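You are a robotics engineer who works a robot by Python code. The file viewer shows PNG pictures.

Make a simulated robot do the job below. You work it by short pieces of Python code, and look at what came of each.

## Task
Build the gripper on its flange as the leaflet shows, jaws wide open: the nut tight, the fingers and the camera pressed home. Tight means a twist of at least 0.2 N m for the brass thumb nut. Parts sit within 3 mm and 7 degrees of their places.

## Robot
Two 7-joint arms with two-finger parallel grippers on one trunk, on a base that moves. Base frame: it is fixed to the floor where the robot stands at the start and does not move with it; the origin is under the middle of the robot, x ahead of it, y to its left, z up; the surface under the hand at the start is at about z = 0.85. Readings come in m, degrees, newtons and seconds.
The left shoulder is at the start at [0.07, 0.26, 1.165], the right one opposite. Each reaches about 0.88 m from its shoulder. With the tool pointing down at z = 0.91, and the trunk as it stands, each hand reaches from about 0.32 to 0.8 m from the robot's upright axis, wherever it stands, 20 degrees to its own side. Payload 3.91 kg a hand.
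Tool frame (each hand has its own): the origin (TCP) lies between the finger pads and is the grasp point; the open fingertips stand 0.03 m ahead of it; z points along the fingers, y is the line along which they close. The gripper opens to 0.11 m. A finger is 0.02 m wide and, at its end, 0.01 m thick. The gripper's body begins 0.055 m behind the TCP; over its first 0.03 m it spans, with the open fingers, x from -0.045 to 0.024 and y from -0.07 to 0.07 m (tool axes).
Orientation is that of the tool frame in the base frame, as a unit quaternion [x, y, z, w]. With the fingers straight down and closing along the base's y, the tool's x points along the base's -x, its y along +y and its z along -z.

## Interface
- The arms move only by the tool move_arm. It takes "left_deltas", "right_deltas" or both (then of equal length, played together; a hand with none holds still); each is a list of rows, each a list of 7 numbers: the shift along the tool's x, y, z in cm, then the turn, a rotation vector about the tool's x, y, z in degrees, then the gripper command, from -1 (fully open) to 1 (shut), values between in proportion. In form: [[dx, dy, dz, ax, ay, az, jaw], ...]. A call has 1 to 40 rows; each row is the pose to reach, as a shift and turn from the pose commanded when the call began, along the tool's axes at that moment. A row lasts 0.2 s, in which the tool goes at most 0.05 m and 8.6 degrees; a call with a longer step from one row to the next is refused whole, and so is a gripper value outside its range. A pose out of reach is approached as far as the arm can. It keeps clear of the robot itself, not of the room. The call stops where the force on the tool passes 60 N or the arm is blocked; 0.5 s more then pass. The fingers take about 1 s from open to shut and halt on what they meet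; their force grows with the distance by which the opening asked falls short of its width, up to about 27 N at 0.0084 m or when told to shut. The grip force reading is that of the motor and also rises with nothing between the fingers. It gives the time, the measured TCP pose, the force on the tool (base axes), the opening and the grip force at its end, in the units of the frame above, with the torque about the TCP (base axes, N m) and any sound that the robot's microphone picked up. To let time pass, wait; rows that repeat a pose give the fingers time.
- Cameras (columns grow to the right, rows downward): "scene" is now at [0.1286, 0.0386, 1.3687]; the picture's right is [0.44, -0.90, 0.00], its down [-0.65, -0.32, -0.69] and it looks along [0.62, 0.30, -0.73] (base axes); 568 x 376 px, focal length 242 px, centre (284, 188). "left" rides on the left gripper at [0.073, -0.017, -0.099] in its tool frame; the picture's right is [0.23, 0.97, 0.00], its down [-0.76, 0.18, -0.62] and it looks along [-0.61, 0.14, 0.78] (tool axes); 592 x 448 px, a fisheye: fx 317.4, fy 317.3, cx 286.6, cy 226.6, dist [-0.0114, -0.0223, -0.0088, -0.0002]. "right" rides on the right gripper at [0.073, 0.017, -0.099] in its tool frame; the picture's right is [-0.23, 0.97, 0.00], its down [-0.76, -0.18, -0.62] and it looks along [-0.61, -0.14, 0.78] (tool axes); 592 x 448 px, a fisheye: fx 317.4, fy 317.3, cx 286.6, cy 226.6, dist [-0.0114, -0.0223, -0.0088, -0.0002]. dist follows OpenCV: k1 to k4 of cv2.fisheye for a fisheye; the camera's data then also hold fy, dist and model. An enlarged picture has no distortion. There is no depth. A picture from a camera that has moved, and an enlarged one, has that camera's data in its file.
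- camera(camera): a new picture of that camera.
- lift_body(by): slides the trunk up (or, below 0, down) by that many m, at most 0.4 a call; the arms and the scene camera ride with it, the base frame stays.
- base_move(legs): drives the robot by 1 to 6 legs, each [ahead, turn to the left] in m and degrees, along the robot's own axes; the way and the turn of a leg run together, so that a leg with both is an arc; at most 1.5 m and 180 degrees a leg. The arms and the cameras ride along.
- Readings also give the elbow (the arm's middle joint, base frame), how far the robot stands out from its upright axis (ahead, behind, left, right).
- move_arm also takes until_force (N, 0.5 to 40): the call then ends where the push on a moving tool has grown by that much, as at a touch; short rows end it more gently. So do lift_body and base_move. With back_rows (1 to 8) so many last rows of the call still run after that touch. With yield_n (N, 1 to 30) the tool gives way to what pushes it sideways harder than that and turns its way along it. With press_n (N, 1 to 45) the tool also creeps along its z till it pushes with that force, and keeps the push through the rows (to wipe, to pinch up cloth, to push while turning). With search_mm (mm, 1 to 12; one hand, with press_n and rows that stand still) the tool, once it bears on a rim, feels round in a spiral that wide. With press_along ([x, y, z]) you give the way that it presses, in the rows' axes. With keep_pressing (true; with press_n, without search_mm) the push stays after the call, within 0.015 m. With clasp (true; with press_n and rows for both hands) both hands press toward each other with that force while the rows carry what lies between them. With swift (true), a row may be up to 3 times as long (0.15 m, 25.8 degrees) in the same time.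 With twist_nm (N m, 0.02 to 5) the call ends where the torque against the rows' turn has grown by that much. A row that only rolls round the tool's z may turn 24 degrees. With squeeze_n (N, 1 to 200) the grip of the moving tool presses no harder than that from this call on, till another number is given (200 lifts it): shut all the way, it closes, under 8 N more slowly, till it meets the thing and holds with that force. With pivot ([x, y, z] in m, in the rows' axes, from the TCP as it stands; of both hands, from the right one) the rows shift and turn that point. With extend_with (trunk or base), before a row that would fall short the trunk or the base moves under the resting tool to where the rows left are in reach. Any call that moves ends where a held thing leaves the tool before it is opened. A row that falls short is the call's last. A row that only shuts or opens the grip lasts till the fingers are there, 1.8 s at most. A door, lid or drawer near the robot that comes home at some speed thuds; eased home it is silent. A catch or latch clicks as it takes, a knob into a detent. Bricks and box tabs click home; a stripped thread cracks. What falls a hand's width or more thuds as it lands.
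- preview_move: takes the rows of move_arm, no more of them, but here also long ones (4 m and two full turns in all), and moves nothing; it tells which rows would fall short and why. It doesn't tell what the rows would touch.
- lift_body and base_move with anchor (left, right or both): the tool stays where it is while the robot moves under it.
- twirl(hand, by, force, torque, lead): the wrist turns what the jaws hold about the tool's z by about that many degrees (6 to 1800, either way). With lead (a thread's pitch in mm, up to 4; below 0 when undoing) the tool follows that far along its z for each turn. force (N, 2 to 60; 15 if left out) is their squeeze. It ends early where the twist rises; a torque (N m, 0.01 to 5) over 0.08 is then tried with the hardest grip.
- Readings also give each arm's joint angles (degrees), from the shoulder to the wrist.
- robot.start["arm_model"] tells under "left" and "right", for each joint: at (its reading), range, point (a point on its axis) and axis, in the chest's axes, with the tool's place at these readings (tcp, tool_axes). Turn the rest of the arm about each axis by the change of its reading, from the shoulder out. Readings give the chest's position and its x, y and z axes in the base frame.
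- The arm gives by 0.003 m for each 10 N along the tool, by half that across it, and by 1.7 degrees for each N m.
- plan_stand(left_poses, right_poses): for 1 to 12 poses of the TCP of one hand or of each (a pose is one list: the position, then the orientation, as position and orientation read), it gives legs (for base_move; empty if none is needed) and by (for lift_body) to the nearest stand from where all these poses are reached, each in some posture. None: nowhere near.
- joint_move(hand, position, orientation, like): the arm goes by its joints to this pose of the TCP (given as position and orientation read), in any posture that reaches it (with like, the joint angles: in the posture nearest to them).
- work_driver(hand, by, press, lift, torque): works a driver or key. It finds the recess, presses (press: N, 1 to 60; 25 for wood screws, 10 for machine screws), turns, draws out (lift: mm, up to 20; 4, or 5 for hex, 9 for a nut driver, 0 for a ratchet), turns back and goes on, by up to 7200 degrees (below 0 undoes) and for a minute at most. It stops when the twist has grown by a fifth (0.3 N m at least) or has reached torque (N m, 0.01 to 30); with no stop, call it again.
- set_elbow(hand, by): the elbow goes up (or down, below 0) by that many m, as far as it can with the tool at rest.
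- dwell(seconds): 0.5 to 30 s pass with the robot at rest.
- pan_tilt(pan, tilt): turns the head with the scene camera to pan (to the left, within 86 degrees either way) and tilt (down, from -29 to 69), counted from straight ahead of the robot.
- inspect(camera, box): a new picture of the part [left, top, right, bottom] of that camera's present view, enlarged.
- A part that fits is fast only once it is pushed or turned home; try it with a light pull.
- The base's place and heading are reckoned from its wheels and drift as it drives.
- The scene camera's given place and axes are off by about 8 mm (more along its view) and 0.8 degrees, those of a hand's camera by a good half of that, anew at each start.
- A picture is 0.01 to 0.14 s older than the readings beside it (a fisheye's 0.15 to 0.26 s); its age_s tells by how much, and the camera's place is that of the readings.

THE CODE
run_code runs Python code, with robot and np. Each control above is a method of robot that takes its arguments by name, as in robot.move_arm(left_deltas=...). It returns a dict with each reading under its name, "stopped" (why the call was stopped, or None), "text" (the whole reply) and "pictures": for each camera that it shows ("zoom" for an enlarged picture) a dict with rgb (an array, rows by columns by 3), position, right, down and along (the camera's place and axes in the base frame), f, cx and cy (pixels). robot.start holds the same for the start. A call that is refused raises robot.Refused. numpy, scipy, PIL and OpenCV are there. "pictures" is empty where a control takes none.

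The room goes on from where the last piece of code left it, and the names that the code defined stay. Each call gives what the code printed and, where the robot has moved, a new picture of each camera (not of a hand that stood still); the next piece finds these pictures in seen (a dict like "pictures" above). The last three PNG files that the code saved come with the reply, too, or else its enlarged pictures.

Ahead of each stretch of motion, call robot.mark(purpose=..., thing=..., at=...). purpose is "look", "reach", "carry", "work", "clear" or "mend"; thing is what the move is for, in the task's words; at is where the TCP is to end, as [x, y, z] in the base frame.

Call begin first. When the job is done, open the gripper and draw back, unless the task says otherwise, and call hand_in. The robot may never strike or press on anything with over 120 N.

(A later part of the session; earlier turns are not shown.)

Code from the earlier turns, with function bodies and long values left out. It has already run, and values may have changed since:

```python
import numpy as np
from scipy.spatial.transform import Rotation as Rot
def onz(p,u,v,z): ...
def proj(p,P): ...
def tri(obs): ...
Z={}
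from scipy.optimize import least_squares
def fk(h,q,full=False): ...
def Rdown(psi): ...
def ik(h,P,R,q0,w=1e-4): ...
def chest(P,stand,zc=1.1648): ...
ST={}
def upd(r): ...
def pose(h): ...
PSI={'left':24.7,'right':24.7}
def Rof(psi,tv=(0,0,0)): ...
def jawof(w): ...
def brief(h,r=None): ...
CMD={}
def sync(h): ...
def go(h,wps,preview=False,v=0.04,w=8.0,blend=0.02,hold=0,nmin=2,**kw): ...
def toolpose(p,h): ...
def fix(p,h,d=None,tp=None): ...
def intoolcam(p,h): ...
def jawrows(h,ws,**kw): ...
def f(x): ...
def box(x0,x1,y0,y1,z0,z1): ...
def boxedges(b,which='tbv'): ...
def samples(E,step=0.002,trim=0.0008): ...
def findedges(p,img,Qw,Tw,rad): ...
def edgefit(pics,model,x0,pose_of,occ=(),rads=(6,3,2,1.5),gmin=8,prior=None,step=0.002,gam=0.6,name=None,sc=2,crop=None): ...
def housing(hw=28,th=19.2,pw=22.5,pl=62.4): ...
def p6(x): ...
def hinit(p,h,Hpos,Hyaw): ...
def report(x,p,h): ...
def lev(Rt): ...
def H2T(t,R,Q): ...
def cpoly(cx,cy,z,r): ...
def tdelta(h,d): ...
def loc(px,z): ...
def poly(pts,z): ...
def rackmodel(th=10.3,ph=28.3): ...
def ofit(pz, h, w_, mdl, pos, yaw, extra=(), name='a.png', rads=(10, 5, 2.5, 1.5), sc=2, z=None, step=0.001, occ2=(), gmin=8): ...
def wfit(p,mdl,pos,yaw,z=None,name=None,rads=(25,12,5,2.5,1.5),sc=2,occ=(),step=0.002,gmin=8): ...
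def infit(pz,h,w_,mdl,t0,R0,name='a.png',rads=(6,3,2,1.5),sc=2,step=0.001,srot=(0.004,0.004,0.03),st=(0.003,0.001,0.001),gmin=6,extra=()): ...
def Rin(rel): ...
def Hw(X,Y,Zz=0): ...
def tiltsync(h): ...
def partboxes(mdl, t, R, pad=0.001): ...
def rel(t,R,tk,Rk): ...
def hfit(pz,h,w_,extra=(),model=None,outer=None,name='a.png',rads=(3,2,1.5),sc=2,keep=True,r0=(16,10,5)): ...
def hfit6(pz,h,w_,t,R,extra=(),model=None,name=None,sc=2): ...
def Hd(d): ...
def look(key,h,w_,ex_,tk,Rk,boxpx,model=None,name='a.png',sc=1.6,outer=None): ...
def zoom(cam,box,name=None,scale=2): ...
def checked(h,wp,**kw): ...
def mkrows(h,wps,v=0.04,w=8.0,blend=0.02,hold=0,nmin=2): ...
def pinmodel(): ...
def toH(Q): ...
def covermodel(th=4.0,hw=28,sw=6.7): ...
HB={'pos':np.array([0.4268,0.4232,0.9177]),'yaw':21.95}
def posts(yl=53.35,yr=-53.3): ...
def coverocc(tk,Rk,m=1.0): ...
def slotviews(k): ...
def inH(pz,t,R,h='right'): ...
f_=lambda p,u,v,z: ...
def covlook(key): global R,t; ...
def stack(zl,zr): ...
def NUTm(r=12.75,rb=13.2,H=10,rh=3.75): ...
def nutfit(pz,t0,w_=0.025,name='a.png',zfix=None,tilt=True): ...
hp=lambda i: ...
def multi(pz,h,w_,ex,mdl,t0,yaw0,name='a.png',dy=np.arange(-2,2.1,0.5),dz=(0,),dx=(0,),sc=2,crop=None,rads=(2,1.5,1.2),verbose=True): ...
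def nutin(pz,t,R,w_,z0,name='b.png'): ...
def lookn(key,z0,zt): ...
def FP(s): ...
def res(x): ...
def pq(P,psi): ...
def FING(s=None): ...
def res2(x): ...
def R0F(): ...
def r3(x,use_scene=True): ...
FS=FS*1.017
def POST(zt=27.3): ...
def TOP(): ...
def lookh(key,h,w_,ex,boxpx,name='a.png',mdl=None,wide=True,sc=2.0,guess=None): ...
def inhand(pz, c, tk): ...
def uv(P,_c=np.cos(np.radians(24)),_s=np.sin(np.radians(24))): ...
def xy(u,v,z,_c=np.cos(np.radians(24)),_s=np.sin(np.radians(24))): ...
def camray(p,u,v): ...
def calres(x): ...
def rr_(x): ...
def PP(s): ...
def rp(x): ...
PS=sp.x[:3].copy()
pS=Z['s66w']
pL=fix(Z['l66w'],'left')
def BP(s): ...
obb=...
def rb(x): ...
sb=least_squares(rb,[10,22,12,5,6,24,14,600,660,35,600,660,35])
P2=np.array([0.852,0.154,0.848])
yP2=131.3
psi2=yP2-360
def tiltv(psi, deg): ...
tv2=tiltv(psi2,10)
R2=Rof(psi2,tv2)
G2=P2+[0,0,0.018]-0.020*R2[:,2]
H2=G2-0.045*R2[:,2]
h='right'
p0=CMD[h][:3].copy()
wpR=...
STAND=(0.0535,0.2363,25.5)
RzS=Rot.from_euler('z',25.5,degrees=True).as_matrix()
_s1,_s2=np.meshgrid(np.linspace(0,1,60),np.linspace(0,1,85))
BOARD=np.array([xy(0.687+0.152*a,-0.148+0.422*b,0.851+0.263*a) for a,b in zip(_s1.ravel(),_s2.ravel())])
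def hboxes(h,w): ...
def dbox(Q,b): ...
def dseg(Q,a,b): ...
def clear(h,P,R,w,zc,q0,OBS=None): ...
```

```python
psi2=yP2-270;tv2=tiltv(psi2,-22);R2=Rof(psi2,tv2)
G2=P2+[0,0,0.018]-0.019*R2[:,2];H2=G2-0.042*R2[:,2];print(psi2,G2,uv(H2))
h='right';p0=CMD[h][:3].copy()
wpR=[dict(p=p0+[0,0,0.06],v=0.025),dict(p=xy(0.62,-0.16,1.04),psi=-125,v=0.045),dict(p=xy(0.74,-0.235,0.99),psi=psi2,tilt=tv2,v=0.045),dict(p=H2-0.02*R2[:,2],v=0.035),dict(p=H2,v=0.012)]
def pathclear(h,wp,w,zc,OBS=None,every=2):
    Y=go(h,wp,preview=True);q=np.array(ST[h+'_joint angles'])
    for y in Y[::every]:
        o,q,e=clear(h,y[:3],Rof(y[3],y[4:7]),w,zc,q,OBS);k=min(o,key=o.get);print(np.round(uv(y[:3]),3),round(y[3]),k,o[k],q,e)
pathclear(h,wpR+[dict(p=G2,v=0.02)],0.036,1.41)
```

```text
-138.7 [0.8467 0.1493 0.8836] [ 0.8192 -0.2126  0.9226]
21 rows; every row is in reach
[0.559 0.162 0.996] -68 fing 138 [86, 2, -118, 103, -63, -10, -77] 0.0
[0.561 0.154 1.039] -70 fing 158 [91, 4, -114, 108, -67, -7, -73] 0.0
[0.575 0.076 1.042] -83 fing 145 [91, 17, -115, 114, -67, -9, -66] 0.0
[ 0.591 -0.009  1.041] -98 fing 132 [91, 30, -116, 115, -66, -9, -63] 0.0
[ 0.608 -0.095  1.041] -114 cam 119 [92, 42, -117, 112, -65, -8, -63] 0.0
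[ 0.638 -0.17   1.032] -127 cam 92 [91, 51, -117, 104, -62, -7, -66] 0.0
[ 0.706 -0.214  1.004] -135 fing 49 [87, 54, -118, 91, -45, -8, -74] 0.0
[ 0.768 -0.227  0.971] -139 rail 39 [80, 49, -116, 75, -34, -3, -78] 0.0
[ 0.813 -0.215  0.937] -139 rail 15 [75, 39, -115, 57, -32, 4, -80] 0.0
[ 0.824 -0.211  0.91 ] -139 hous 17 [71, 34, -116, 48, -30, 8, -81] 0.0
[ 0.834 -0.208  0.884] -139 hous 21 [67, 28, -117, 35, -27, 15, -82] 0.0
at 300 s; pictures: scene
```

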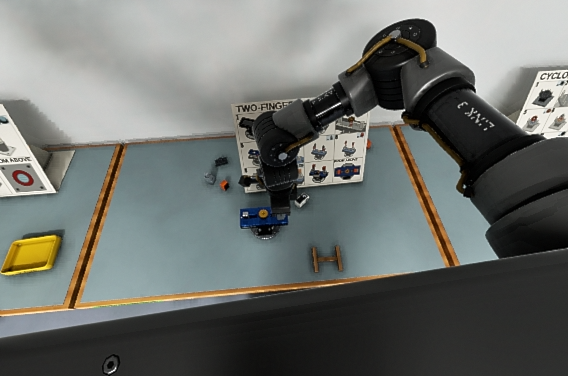

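```python
robot.mark(purpose='reach',thing='pad',at=G2.tolist())
wpR[-2]['p']=wpR[-2]['p']+xy(0,-0.005,0);wpR[-1]['p']=H2+xy(0,-0.002,0)
go(h,wpR,hold=1)
def PAD(s=None,rib=2.4):
    a,b,hh=PS if s is None else s
    return boxedges(box(-a,a,-b,b,0,hh)),[box(-a,a,-b,b,0,hh),box(a,a+rib,-b+0.8,b-0.8,0.8,hh-0.8)]
Z['r67']=zoom('right',[215,95,375,255],'c.png',2)
o=ofit(Z['r67'],h,0.036,PAD(),P2,yP2,name='a.png',rads=(30,15,6,3,2),sc=2)
```

```text
cmd [   0.8356    0.1371    0.9226 -138.7      14.52    -16.5278   -0.    ] read-cmd mm [-0.5 -0.2 -0.2]
right p [0.8351 0.1369 0.9224] psi -138.74 tilt [ 14.5  -16.59] F [0.0, 0.2, -0.2] T [0.01, 0.0, 0.0] w 0.0361 gf 0.0 q [72, 36, -114, 50, -31, 7, -82] t 304.2
   > right joints allow a turn about the tool's z of: [360.0, -110.0]
in tool mm [-6.37 -1.31 75.24] | base [0.852  0.1528 0.8497] yaw 130.90 sd [0.09 0.03 0.22 2.11] e 0.52 n 194
at 304 s; pictures: scene, right, c.png, a.png
```

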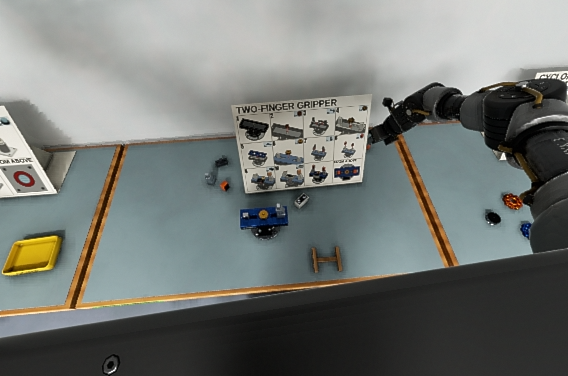

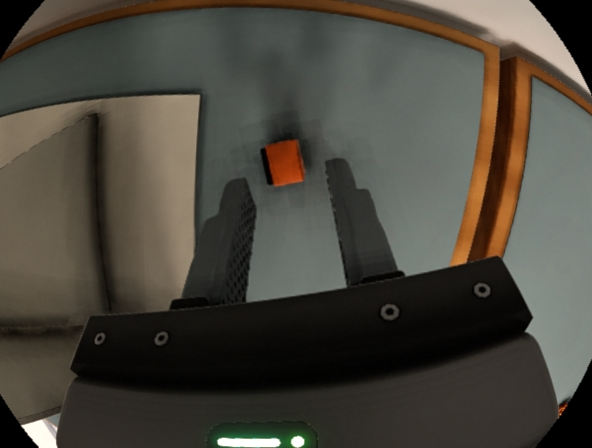

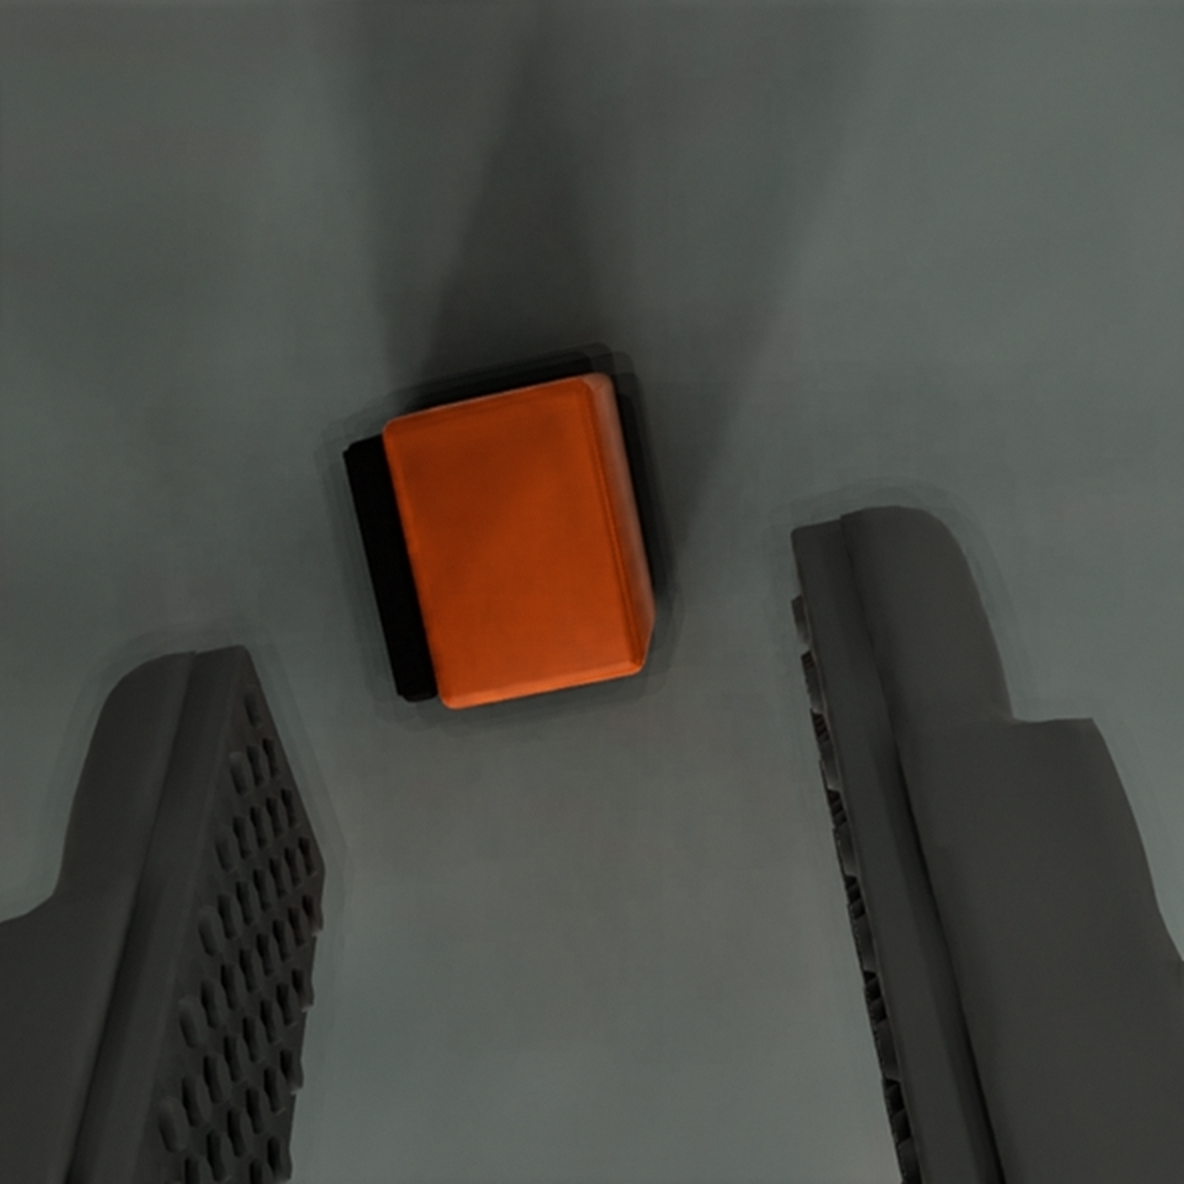

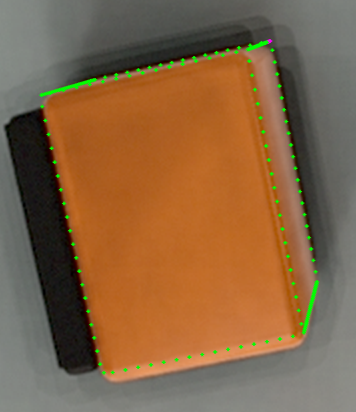

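```python
pw=fix(Z['r67'],h)
for zt in (0.879,0.881):
    Q=np.array([onz(pw,a/2,b/2,zt) for a,b in [(382,421),(597,374),(647,671),(443,711),(343,446),(399,701)]])
    cen_=Q[:4].mean(0);ex=(Q[0]+Q[3]-Q[1]-Q[2])/2;ey=(Q[2]+Q[3]-Q[0]-Q[1])/2
    print(zt,np.round(cen_,4),np.round(np.linalg.norm(ex)*1000,2),np.round(np.linalg.norm(ey)*1000,2),'yaw',np.round(np.degrees(np.arctan2(ex[1],ex[0])),2),np.round(np.degrees(np.arctan2(ey[1],ey[0]))-90,2),'rib',np.round(((Q[4]+Q[5])/2-cen_)@ex/np.linalg.norm(ex)*1000,2))
P_,Rt_=toolpose(Z['r67'],h);print(P_,CMD[h][:3],pose(h)[0])
```

```text
0.879 [0.8516 0.1524 0.879 ] 16.21 22.13 yaw 130.77 -230.32 rib 11.35
0.881 [0.8519 0.1524 0.881 ] 16.01 21.86 yaw 130.77 -230.32 rib 11.21
[0.8361 0.1373 0.9219] [0.8356 0.1371 0.9226] [0.8351 0.1369 0.9224]
at 304 s; pictures: none, as the robot has not moved
```

```python
PS=np.array([8,11,32.])
yP2=130.3;psi2=yP2-270;tv2=tiltv(psi2,-22);R2=Rof(psi2,tv2)
P2=np.array([0.8518,0.1524,0.848]);nf=np.array([np.cos(np.radians(yP2)),np.sin(np.radians(yP2)),0])
G2=P2+0.0016*nf+[0,0,0.018]-0.019*R2[:,2]
tgt=CMD[h][:3]+(G2-P_)
print(Rt_.T@(G2-P_)*1000)
go(h,[dict(p=tgt-0.018*R2[:,2],psi=psi2,tilt=tv2,v=0.012),dict(p=tgt,v=0.007)],blend=0.003,hold=1)
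Z['r68']=zoom('right',[215,125,375,285],'c.png',2)
def PAD(s=None,rib=3.2):
    a,b,hh=PS if s is None else s
    return boxedges(box(-a,a,-b,b,0,hh))+poly([(a+rib,-b+1),(a+rib,b-1)],hh-1),[box(-a,a,-b,b,0,hh),box(a,a+rib,-b+1,b-1,1,hh-1)]
o=ofit(Z['r68'],h,0.036,PAD(),P2,yP2,name='a.png',rads=(12,6,3,2),sc=2)
```

```text
[-0.6823 -2.8327 40.9574]
cmd [   0.8449    0.1489    0.8843 -139.7      14.2294  -16.7787   -0.    ] read-cmd mm [-0.4  1.6  0.2]
right p [0.8445 0.1505 0.8845] psi -139.48 tilt [ 14.39 -16.68] F [-0.3, -0.2, -0.6] T [-0.02, -0.01, 0.0] w 0.0361 gf 0.0 q [66, 27, -116, 32, -28, 15, -83] t 305.8
   > right joints allow a turn about the tool's z of: [300.0, -110.0]
in tool mm [-8.36  1.43 37.56] | base [0.8515 0.1531 0.8455] yaw 130.46 sd [0.06 0.02 0.1  2.09] e 0.42 n 204
at 306 s; pictures: scene, right, c.png, a.png
```

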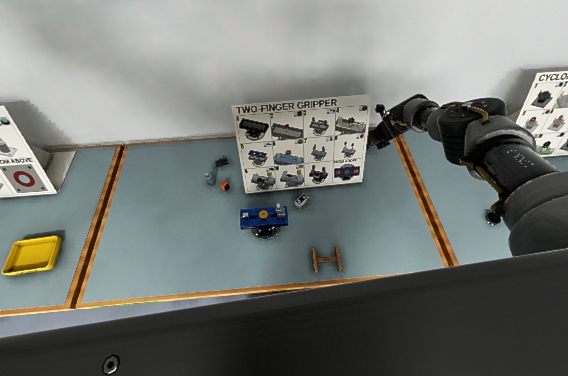

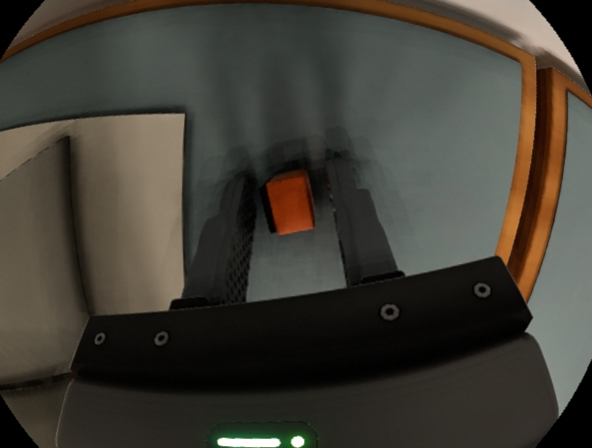

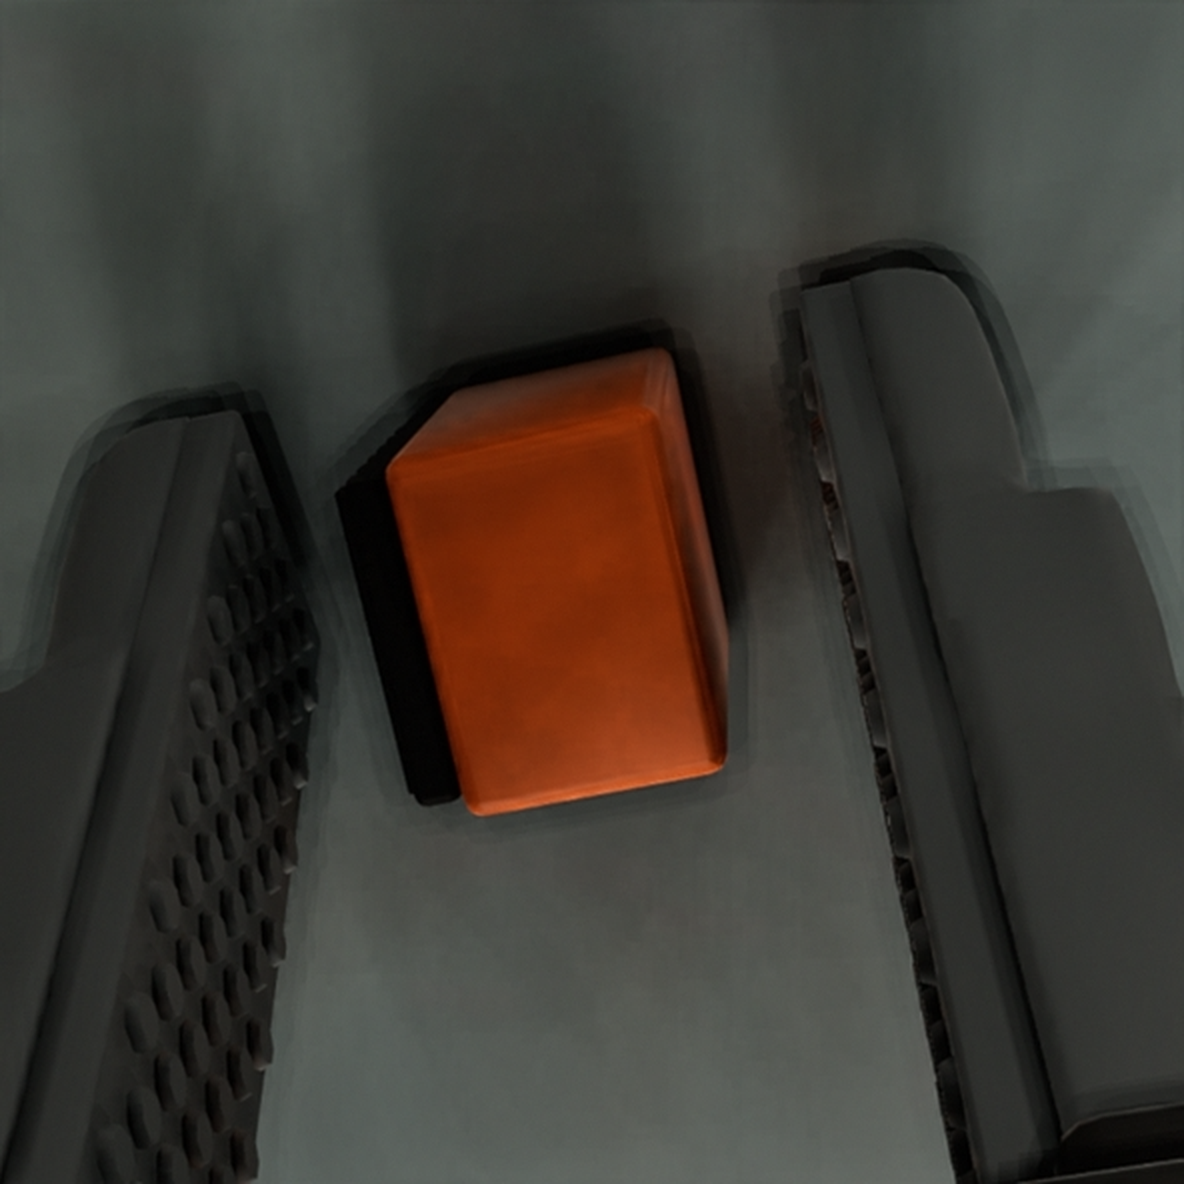

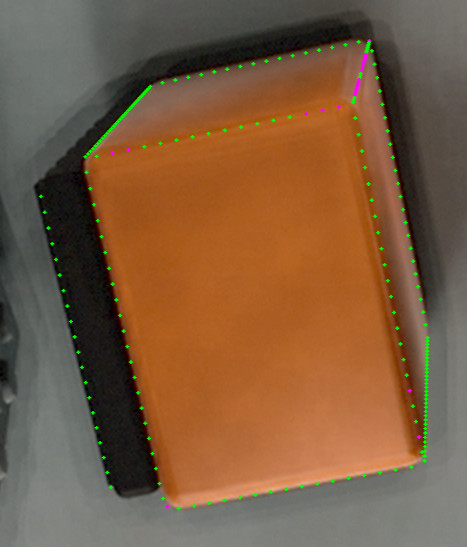

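```python
jawrows(h,[0.0],squeeze_n=18)
w_=ST['right_gripper_width'];wR=w_
Z['r69']=zoom('right',[215,125,375,285],'c.png',1.5)
tP,RP=infit(Z['r69'],h,w_,PAD(),o[2],o[3],name='a.png',rads=(10,5,3,2),st=(0.003,0.003,0.003))
P_,Rt_=toolpose(Z['r69'],h);print(P_+Rt_@tP,Rot.from_matrix(Rt_@RP).as_euler('xyz',degrees=True))
```

```text
right p [0.8441 0.1501 0.8847] psi -139.48 tilt [ 14.25 -16.62] F [-0.1, -0.2, 0.2] T [0.0, -0.05, -0.02] w 0.0185 gf 15.6 q [66, 27, -116, 32, -28, 15, -83] t 306.9
   > right joints allow a turn about the tool's z of: [300.0, -110.0]
in tool mm [-8.82  1.44 36.42] rot deg [-0.59  0.42 -0.14] sd [0.09 0.07 0.16 1.98 1.3  2.37] e 0.12 n 96
[0.8504 0.1522 0.8467] [ -0.4071   0.6577 130.3169]
at 307 s; pictures: scene, right, c.png, a.png
```

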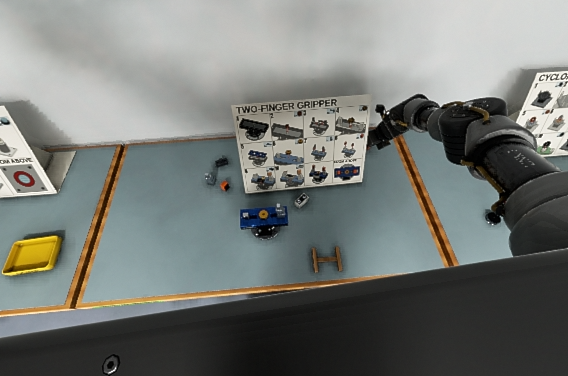

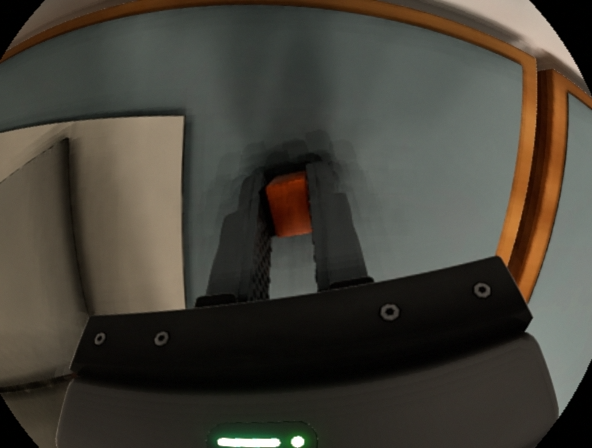

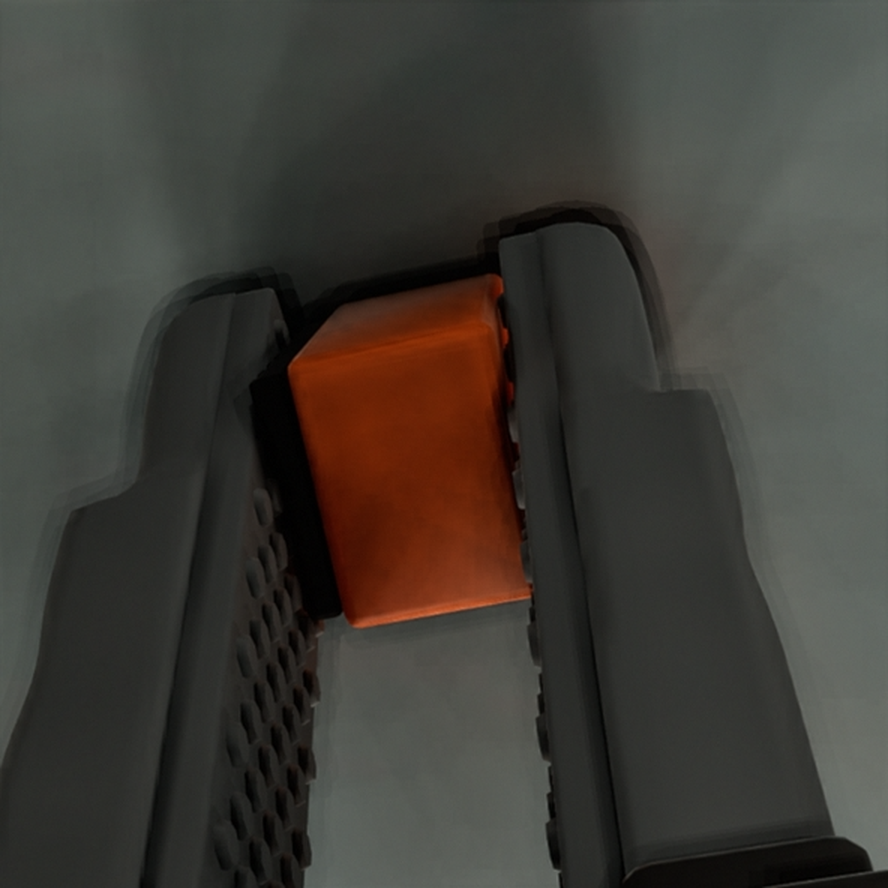

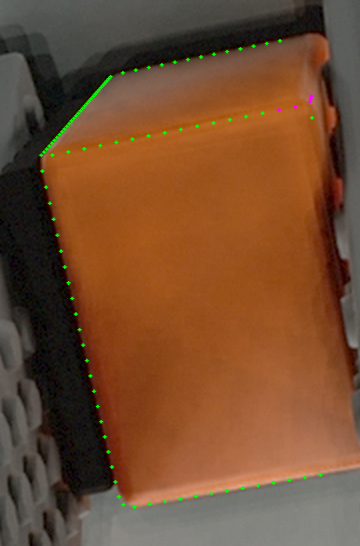

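```python
RP=R2.T@Rot.from_euler('z',yP2,degrees=True).as_matrix();tP=np.array([-0.0085,0.00145,0.036])
psiR=HB['yaw']-0.2+90-270;tvR=tiltv(psiR,-22);RR=Rof(psiR,tvR)
seatR=Hw(0,-53+7.1,55.8)-RR@tP
robot.mark(purpose='carry',thing='pad',at=seatR.tolist())
p0=CMD[h][:3].copy();wait=Hw(-12,-175,125)
wp=[dict(p=p0+[0,0,0.012]-0.012*R2[:,2]+xy(0,-0.002,0),v=0.012),dict(p=xy(0.76,-0.232,0.975),v=0.035),dict(p=xy(0.62,-0.15,1.03),psi=-150,tilt=tiltv(-150,-22),v=0.045),dict(p=wait,psi=psiR,tilt=tvR,v=0.045)]
Y=go(h,wp,preview=True);q=np.array(ST[h+'_joint angles']);mins=[]
for y in Y:
    o_,q,e=clear(h,y[:3],Rof(y[3],y[4:7]),0.019,1.41,q);mins.append(min(o_.values()))
print(mins);assert min(mins)>=14
checked(h,wp)
F1=np.array([0.5238,0.6636,0.848]);yF1=187.0
sync('left');print(CMD['left'])
for psi in (yF1-360,yF1):
    go('left',[dict(p=F1+[0,0,0.15],psi=psi,tilt=[0,0,0]),dict(p=F1+[0,0,0.055])],preview=True)
```

```text
15 rows; every row is in reach
[19, 17, 18, 18, 32, 44, 35, 60, 93, 119, 135, 151, 167, 181, 188]
cmd [   0.4811    0.2564    1.0427 -158.25      8.1523  -20.4338   -0.    ] read-cmd mm [ 2.2 -0.2  1.2]
right p [0.4833 0.2562 1.0439] psi -158.16 tilt [  8.27 -20.36] F [-1.3, 0.7, -0.2] T [-0.04, 0.03, -0.01] w 0.0185 gf 15.4 q [92, 10, -129, 132, -72, -42, 36] t 310.4
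   > right joints allow a turn about the tool's z of: [130.0, -200.0]
[ 0.1586  0.8576  1.4163 25.4307 -0.0252  0.1118  0.    ]
29 rows; left hand would fall short: row 18, 19, 20, 21, 22, 23, 24, 25, 26, 27, 28, 29 (row 18: joint 1, 2 at its end (1 is at the shoulder); short by 0.018 m and 5.0 degrees; another posture of the arm reaches the last pose; with extend_with the robot looks for a place from which the rows are in reach)
24 rows; left hand would fall short: row 5, 6, 7, 8, 9, 10, 11, 12, 13, 14, 15, 16, 17, 18, 19, 20, 21, 22, 23, 24 (row 5: joint 7 at its end (1 is at the shoulder); short by 0.006 m and 2.0 degrees; another posture of the arm reaches the last pose; with extend_with the robot looks for a place from which the rows are in reach)
at 310 s; pictures: scene, right
```

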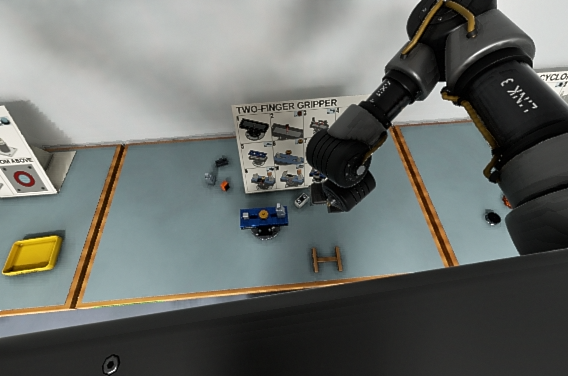

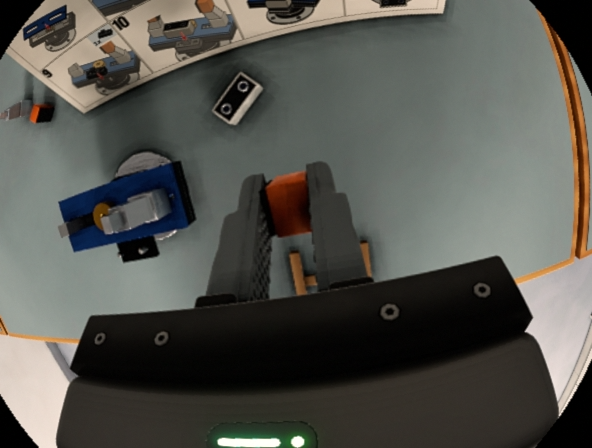

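```python
q0=np.array(ST['left_joint angles']);zc=ST['chest position'][2];print(q0,zc)
psiF1=yF1-360
def W_(p): return RzS@p+[*STAND[:2],zc]
for (u_,v_,z_) in [(0.72,0.43,1.08),(0.68,0.47,1.15)]:
  Pg=xy(u_,v_,z_);print('goal',u_,v_,z_)
  seenq=[]
  for like in ([-105,20,110,110,65,10,0],[105,20,-110,110,-65,10,-40],[90,40,-120,100,-60,0,-60],[80,20,-90,100,-80,-10,-60],[30,90,-30,90,-70,45,-60],[60,60,-60,100,-80,20,-70]):
    q1,e=ik('left',chest(Pg,STAND,zc),RzS.T@Rdown(psiF1),like)
    if e>1e-3: print('  like',like,'fail',round(e,3));continue
    S=np.linspace(0,1,21);tr=[fk('left',q0+(q1-q0)*a,True) for a in S]
    T=np.array([uv(W_(x[0])) for x in tr]);tl=[np.degrees(np.arccos(-x[1][2,2])) for x in tr];El=np.array([uv(W_(x[2][3])) for x in tr])
    dev=max(dseg(t_[None],T[0],T[-1]) for t_ in T)
    print('  q1',np.round(q1),'dev %.3f'%dev,'umax %.2f vmin %.2f zmin %.2f maxtilt %.0f'%(T[:,0].max(),T[:,1].min(),T[:,2].min(),max(tl)),'elbow end',np.round(El[-1],2))
    print('      ',np.round(T[::4],2).tolist())
```

```text
[ -1.8 137.3   3.8 109.8 -70.7  44.1 120.1] 1.4163
goal 0.72 0.43 1.08
  like [-105, 20, 110, 110, 65, 10, 0] fail 0.531
  q1 [  96.   22. -119.   83.  -64.    9.  -47.] dev 0.201 umax 0.72 vmin 0.43 zmin 1.04 maxtilt 38 elbow end [0.57 0.58 1.44]
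       [[0.5, 0.72, 1.42], [0.46, 0.79, 1.3], [0.5, 0.74, 1.15], [0.58, 0.6, 1.06], [0.64, 0.48, 1.04], [0.72, 0.43, 1.08]]
  q1 [  95.   23. -116.   83.  -67.    8.  -48.] dev 0.202 umax 0.72 vmin 0.43 zmin 1.04 maxtilt 37 elbow end [0.56 0.59 1.43]
       [[0.5, 0.72, 1.42], [0.47, 0.79, 1.3], [0.5, 0.74, 1.15], [0.58, 0.61, 1.06], [0.64, 0.48, 1.04], [0.72, 0.43, 1.08]]
  q1 [ 85.  25. -96.  79. -82.  -3. -55.] dev 0.213 umax 0.72 vmin 0.43 zmin 1.04 maxtilt 30 elbow end [0.56 0.6  1.38]
       [[0.5, 0.72, 1.42], [0.47, 0.8, 1.31], [0.5, 0.77, 1.17], [0.57, 0.66, 1.07], [0.65, 0.52, 1.04], [0.72, 0.43, 1.08]]
  q1 [ 84.  25. -93.  78. -83.  -4. -56.] dev 0.214 umax 0.72 vmin 0.43 zmin 1.04 maxtilt 29 elbow end [0.56 0.6  1.38]
       [[0.5, 0.72, 1.42], [0.47, 0.8, 1.31], [0.5, 0.77, 1.17], [0.57, 0.66, 1.07], [0.65, 0.53, 1.04], [0.72, 0.43, 1.08]]
  q1 [ 84.  25. -94.  78. -82.  -4. -55.] dev 0.214 umax 0.72 vmin 0.43 zmin 1.04 maxtilt 30 elbow end [0.56 0.6  1.38]
       [[0.5, 0.72, 1.42], [0.47, 0.8, 1.31], [0.5, 0.77, 1.17], [0.57, 0.66, 1.07], [0.65, 0.53, 1.04], [0.72, 0.43, 1.08]]
goal 0.68 0.47 1.15
  like [-105, 20, 110, 110, 65, 10, 0] fail 0.46
  q1 [ 106.   32. -118.   98.  -69.   10.  -43.] dev 0.181 umax 0.68 vmin 0.47 zmin 1.11 maxtilt 36 elbow end [0.53 0.64 1.49]
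       [[0.5, 0.72, 1.42], [0.46, 0.78, 1.31], [0.49, 0.73, 1.19], [0.56, 0.61, 1.12], [0.62, 0.5, 1.11], [0.68, 0.47, 1.15]]
  q1 [ 102.   33. -111.   97.  -75.    8.  -45.] dev 0.183 umax 0.68 vmin 0.47 zmin 1.11 maxtilt 34 elbow end [0.53 0.65 1.47]
       [[0.5, 0.72, 1.42], [0.46, 0.78, 1.32], [0.49, 0.74, 1.19], [0.55, 0.62, 1.12], [0.62, 0.52, 1.11], [0.68, 0.47, 1.15]]
  q1 [ 95.  34. -98.  96. -84.   3. -47.] dev 0.188 umax 0.68 vmin 0.47 zmin 1.11 maxtilt 30 elbow end [0.53 0.65 1.44]
       [[0.5, 0.72, 1.42], [0.46, 0.79, 1.32], [0.48, 0.75, 1.2], [0.55, 0.65, 1.12], [0.62, 0.54, 1.11], [0.68, 0.47, 1.15]]
  q1 [ 95.  34. -98.  96. -84.   3. -47.] dev 0.188 umax 0.68 vmin 0.47 zmin 1.11 maxtilt 30 elbow end [0.53 0.65 1.44]
       [[0.5, 0.72, 1.42], [0.46, 0.79, 1.32], [0.48, 0.75, 1.2], [0.55, 0.65, 1.12], [0.62, 0.54, 1.11], [0.68, 0.47, 1.15]]
  q1 [ 95.  34. -98.  96. -84.   3. -47.] dev 0.188 umax 0.68 vmin 0.47 zmin 1.11 maxtilt 30 elbow end [0.53 0.65 1.44]
       [[0.5, 0.72, 1.42], [0.46, 0.79, 1.32], [0.48, 0.75, 1.2], [0.55, 0.65, 1.12], [0.62, 0.54, 1.11], [0.68, 0.47, 1.15]]
at 310 s; pictures: none, as the robot has not moved
```

```python
Pg=xy(0.70,0.45,1.12)
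robot.mark(purpose='reach',thing='finger',at=(F1+[0,0,0.058]).tolist())
r=upd(robot.joint_move(hand='left',position=Pg.tolist(),orientation=Rot.from_matrix(Rdown(psiF1)).as_quat().tolist(),like=[100,27,-116,90,-68,9,-45]))
PSI['left']=psiF1;CMD['left']=np.r_[Pg,psiF1,0,0,0];brief('left',r);brief('right');print(ST['chest position'])
hov=F1+[0,0,0.078]
wpL=[dict(p=F1+[0,0,0.125]+xy(0,0.004,0),jaw=jawof(0.037),v=0.04),dict(p=hov,v=0.014)]
pathclear('left',wpL+[dict(p=F1+[0,0,0.058])],0.11,ST['chest position'][2])
```

```text
left p [0.4574 0.6954 1.1201] psi -173.12 tilt [-0.01  0.23] F [-0.7, -0.7, -0.2] T [0.02, -0.01, 0.01] w 0.11 gf 0.0 q [100, 28, -115, 90, -69, 9, -46] t 315.6
right p [0.4837 0.2564 1.0437] psi -158.16 tilt [  8.34 -20.12] F [0.2, -0.9, 0.9] T [0.04, 0.0, 0.01] w 0.0185 gf 15.4 q [92, 10, -129, 132, -72, -42, 36] t 315.6
[0.0516, 0.2321, 1.4169]
9 rows; every row is in reach
[0.706 0.443 1.101] -173 fing 140 [98, 26, -116, 88, -68, 8, -46] 0.0
[0.729 0.418 1.031] -173 fing 85 [90, 19, -118, 75, -62, 7, -50] 0.0
[0.748 0.397 0.969] -173 fing 51 [83, 11, -122, 60, -57, 9, -55] 0.0
[0.748 0.394 0.94 ] -173 rail 45 [79, 9, -123, 55, -55, 10, -56] 0.0
[0.748 0.393 0.906] -173 rail 40 [75, 6, -125, 47, -52, 12, -58] 0.0
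at 316 s; pictures: scene, left
```

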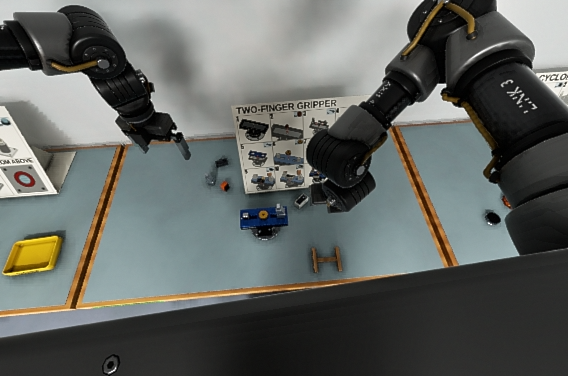

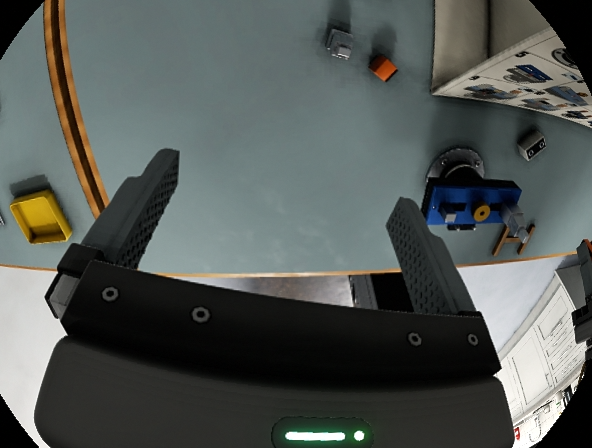

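```python
Z['l70']=zoom('left',[310,15,410,95],'c.png',2)
o=ofit(Z['l70'],'left',0.11,FING(),F1,yF1,name='a.png',rads=(25,12,6,3,2),z=0.848)
Z['l70h']=zoom('left',[410,140,550,260])
FINGR=[box(-11,11,-65,-38,6,56),box(-6,6,-50,-42,56,72)]
EXTRA=FINGR
P_,Rt_=toolpose(Z['l70h'],'left')
o2=ofit(Z['l70h'],'left',0.11,TOP(),HB['pos'],21.8,name='b.png',rads=(20,10,5,2.5,1.5),step=0.002)
```

```text
in tool mm [ 63.61  39.6  270.24] | base [0.5248 0.6634 0.848 ] yaw 185.19 sd [0.02 0.03 0.01 1.65] e 0.56 n 325
in tool mm [-62.33 262.77 197.81] | base [0.427  0.4268 0.9211] yaw 22.26 sd [0.2  0.27 0.36 0.93] e 0.22 n 223
at 316 s; pictures: c.png, a.png, b.png
```

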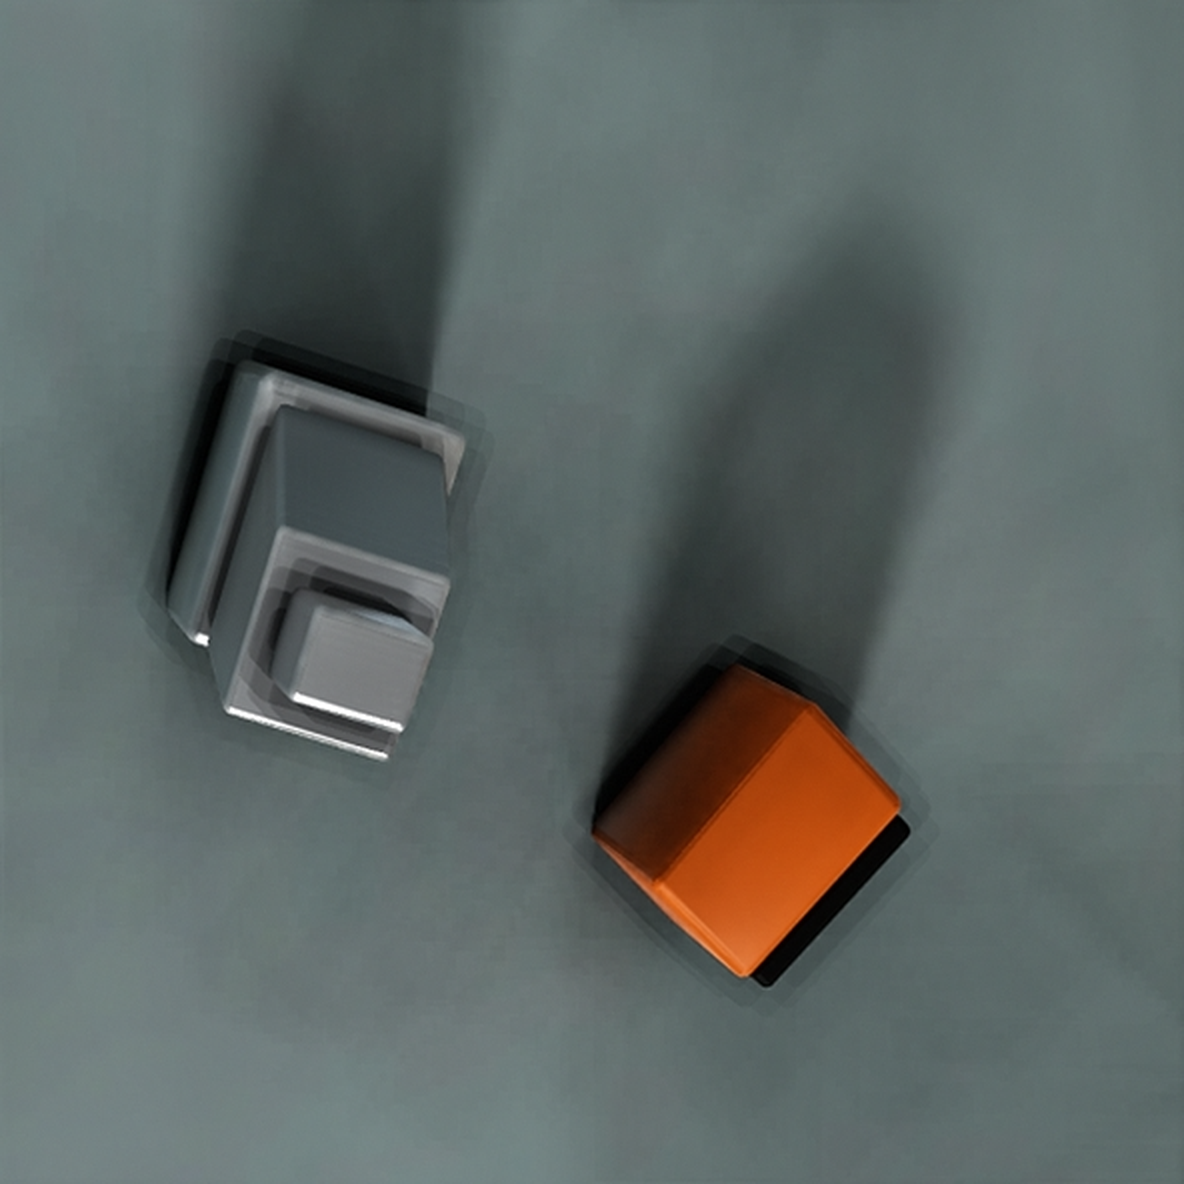

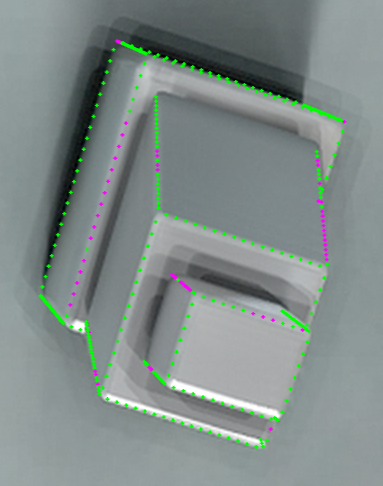

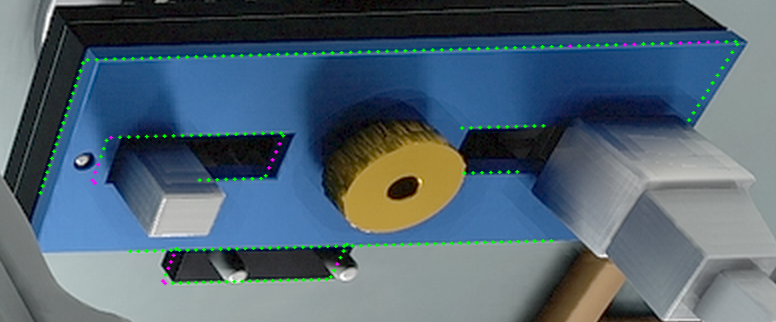

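```python
h='left';F1=np.array([0.5245,0.6635,0.848]);yF1=186.2;psiF1=yF1-360
wpL=[dict(p=F1+[0,0,0.125]+xy(0,0.003,0),psi=psiF1,jaw=jawof(0.037),v=0.04),dict(p=F1+[0,0,0.078],v=0.014)]
checked(h,wpL,hold=1)
Z['l71']=zoom('left',[215,105,375,265],'c.png',2)
o=ofit(Z['l71'],h,0.037,FING(),F1,yF1,name='a.png',rads=(15,8,4,3,2))
```

```text
cmd [   0.5245    0.6635    0.926  -173.8       0.        0.        0.    ] read-cmd mm [-0.4 -0.8  0.6]
left p [0.5241 0.6627 0.9266] psi -173.69 tilt [-0.11 -0.01] F [-0.7, 0.3, -1.2] T [0.01, -0.02, -0.01] w 0.0373 gf 0.2 q [77, 8, -122, 50, -55, 10, -60] t 317.9
   > left joints allow a turn about the tool's z of: [130.0, -360.0]
in tool mm [ 0.7  -0.59 74.56] | base [0.524  0.6653 0.8489] yaw 187.29 sd [0.09 0.03 0.19 2.13] e 0.62 n 252
at 318 s; pictures: scene, left, c.png, a.png
```

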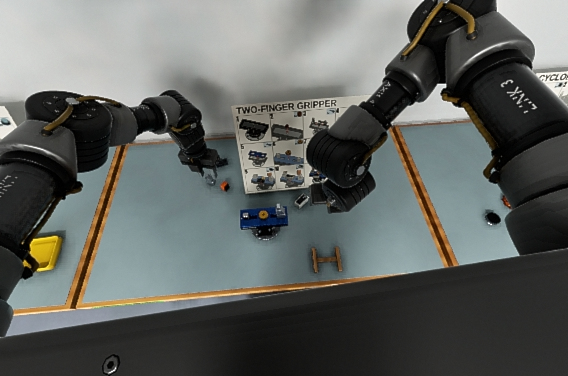

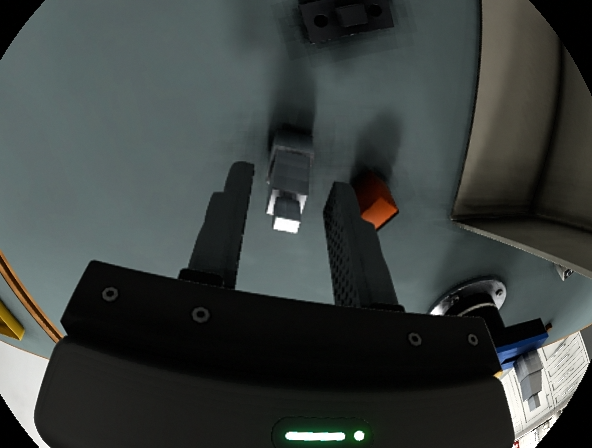

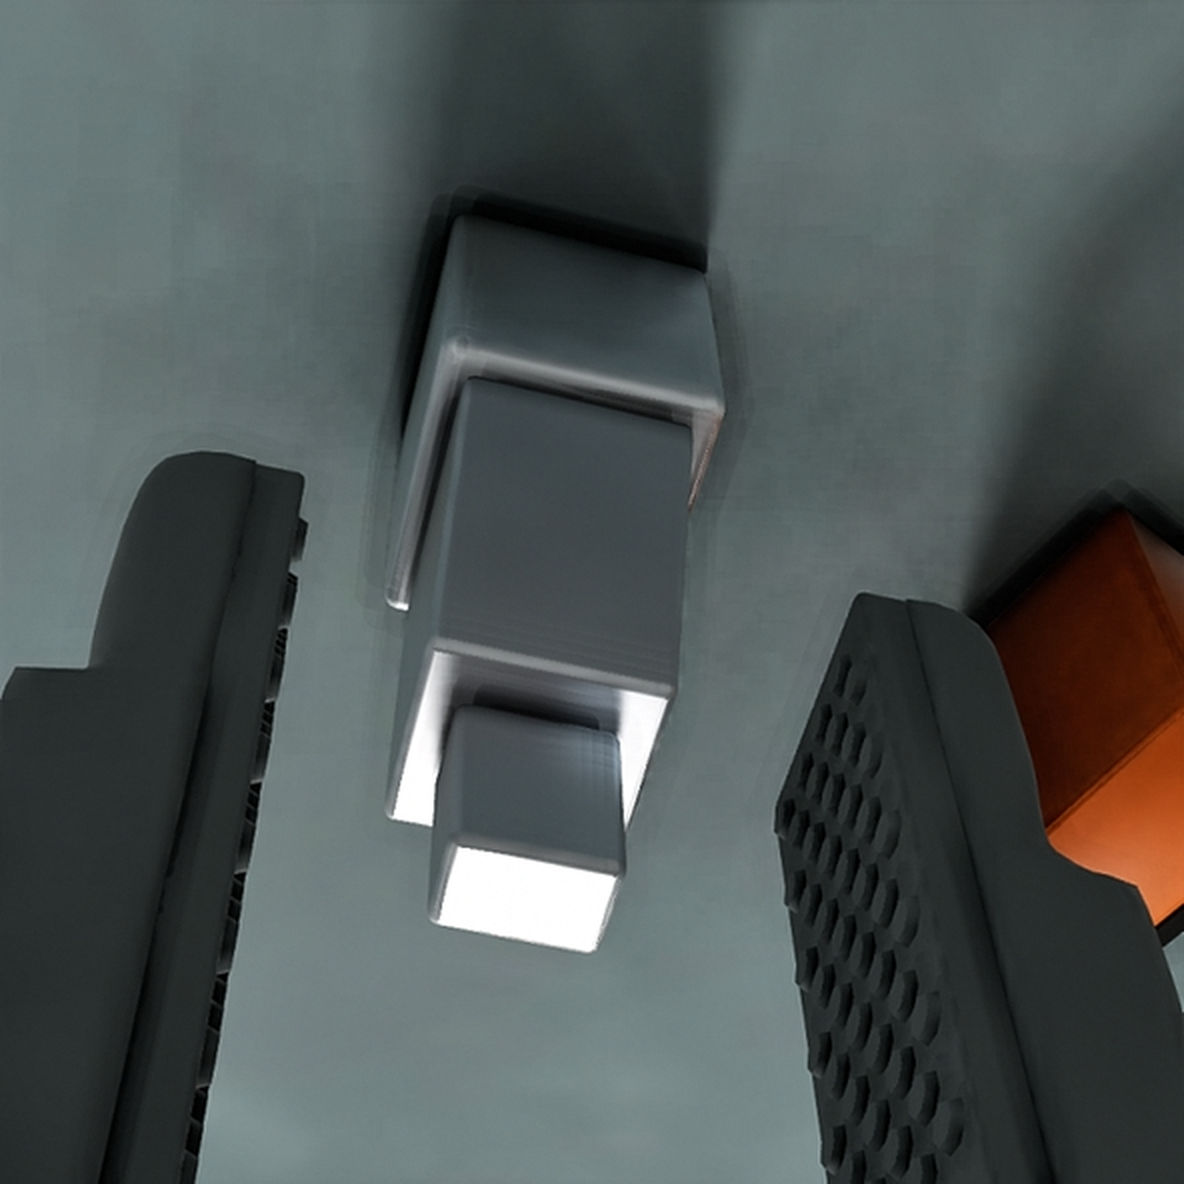

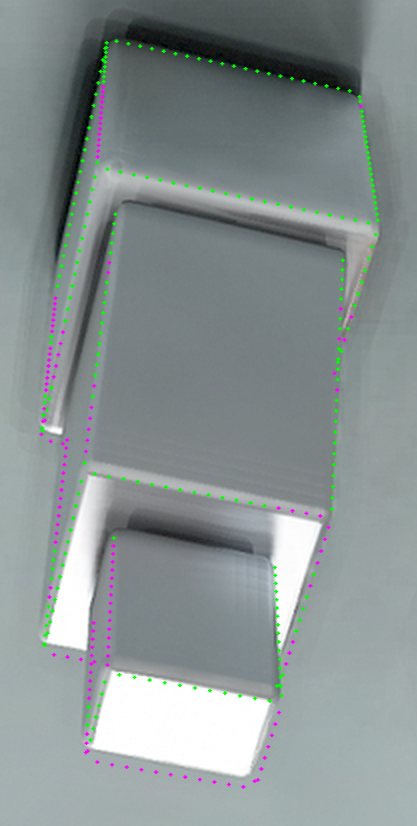

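```python
def cornerfit(pz,h,F,c,t0,yaw0,sc=2,scale=False,y0=None):
    pt=intoolcam(pz,h);P_,Rt_=toolpose(pz,h)
    def f(x):
        t,R=lev(Rt_)(np.r_[x[:3]/1000,np.radians(x[3])]);o=[proj(pt,t+R@F[k]*x[4])*sc-np.array(v) for k,v in c.items()]
        return np.r_[np.concatenate(o),(x[4]-1)/(1 if scale else 1e-5),[] if y0 is None else [(x[1]-y0)/0.02]]
    s=least_squares(f,np.r_[t0,yaw0,1]);t,R=lev(Rt_)(np.r_[s.x[:3]/1000,np.radians(s.x[3])])
    print('in tool',np.round(s.x,3),'rms %.2f'%np.std(s.fun),'base',np.round(P_+Rt_@t,4),'psi %.2f'%np.degrees(np.arctan2(-Rt_[1,0],-Rt_[0,0])));return t,R,s.x[3]
c71=dict(Bmm=(457,213),Bmp=(709,270),Tmm=(450,340),Tmp=(727,408),Tpm=(385,606),Umm=(468,375),Ump=(694,427),Vmm=(430,638),Vmp=(679,691),Vpm=(385,820),Pmm=(451,835),Pmp=(627,866),Ppp=(596,954),Ppm=(427,922))
t,R,yw=cornerfit(Z['l71'],h,FP(FS),c71,[0,0,76],186)
```

```text
in tool [  0.103  -0.408  76.413 185.558   1.   ] rms 2.26 base [0.5234 0.6651 0.8471] psi -173.70
at 318 s; pictures: none, as the robot has not moved
```

```python
tgt=CMD[h][:3]+tdelta(h,[0.1,-0.4,19.0])
go(h,[dict(p=tgt,psi=CMD[h][3]-0.6,v=0.006)],blend=0.002)
jawrows(h,[0.0],squeeze_n=200)
w_=ST['left_gripper_width']
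Z['l72']=zoom('left',[215,125,375,285],'c.png',2)
```

```text
cmd [   0.5246    0.6639    0.907  -174.4       0.        0.        0.    ] read-cmd mm [-1.   0.8 -0.8]
left p [0.5236 0.6647 0.9062] psi -174.16 tilt [-0.11 -0.01] F [-0.2, 0.2, 0.2] T [0.01, 0.02, 0.0] w 0.0373 gf 0.1 q [75, 6, -124, 45, -54, 12, -62] t 319.2
   > left joints allow a turn about the tool's z of: [130.0, -360.0]
left p [0.5238 0.6647 0.9061] psi -174.27 tilt [0. 0.] F [-1.0, -0.1, 1.7] T [0.06, -0.03, 0.0] w 0.0174 gf 27.4 q [75, 6, -124, 45, -54, 12, -62] t 320.0
   > left joints allow a turn about the tool's z of: [130.0, -360.0]
at 320 s; pictures: scene, left, c.png
```

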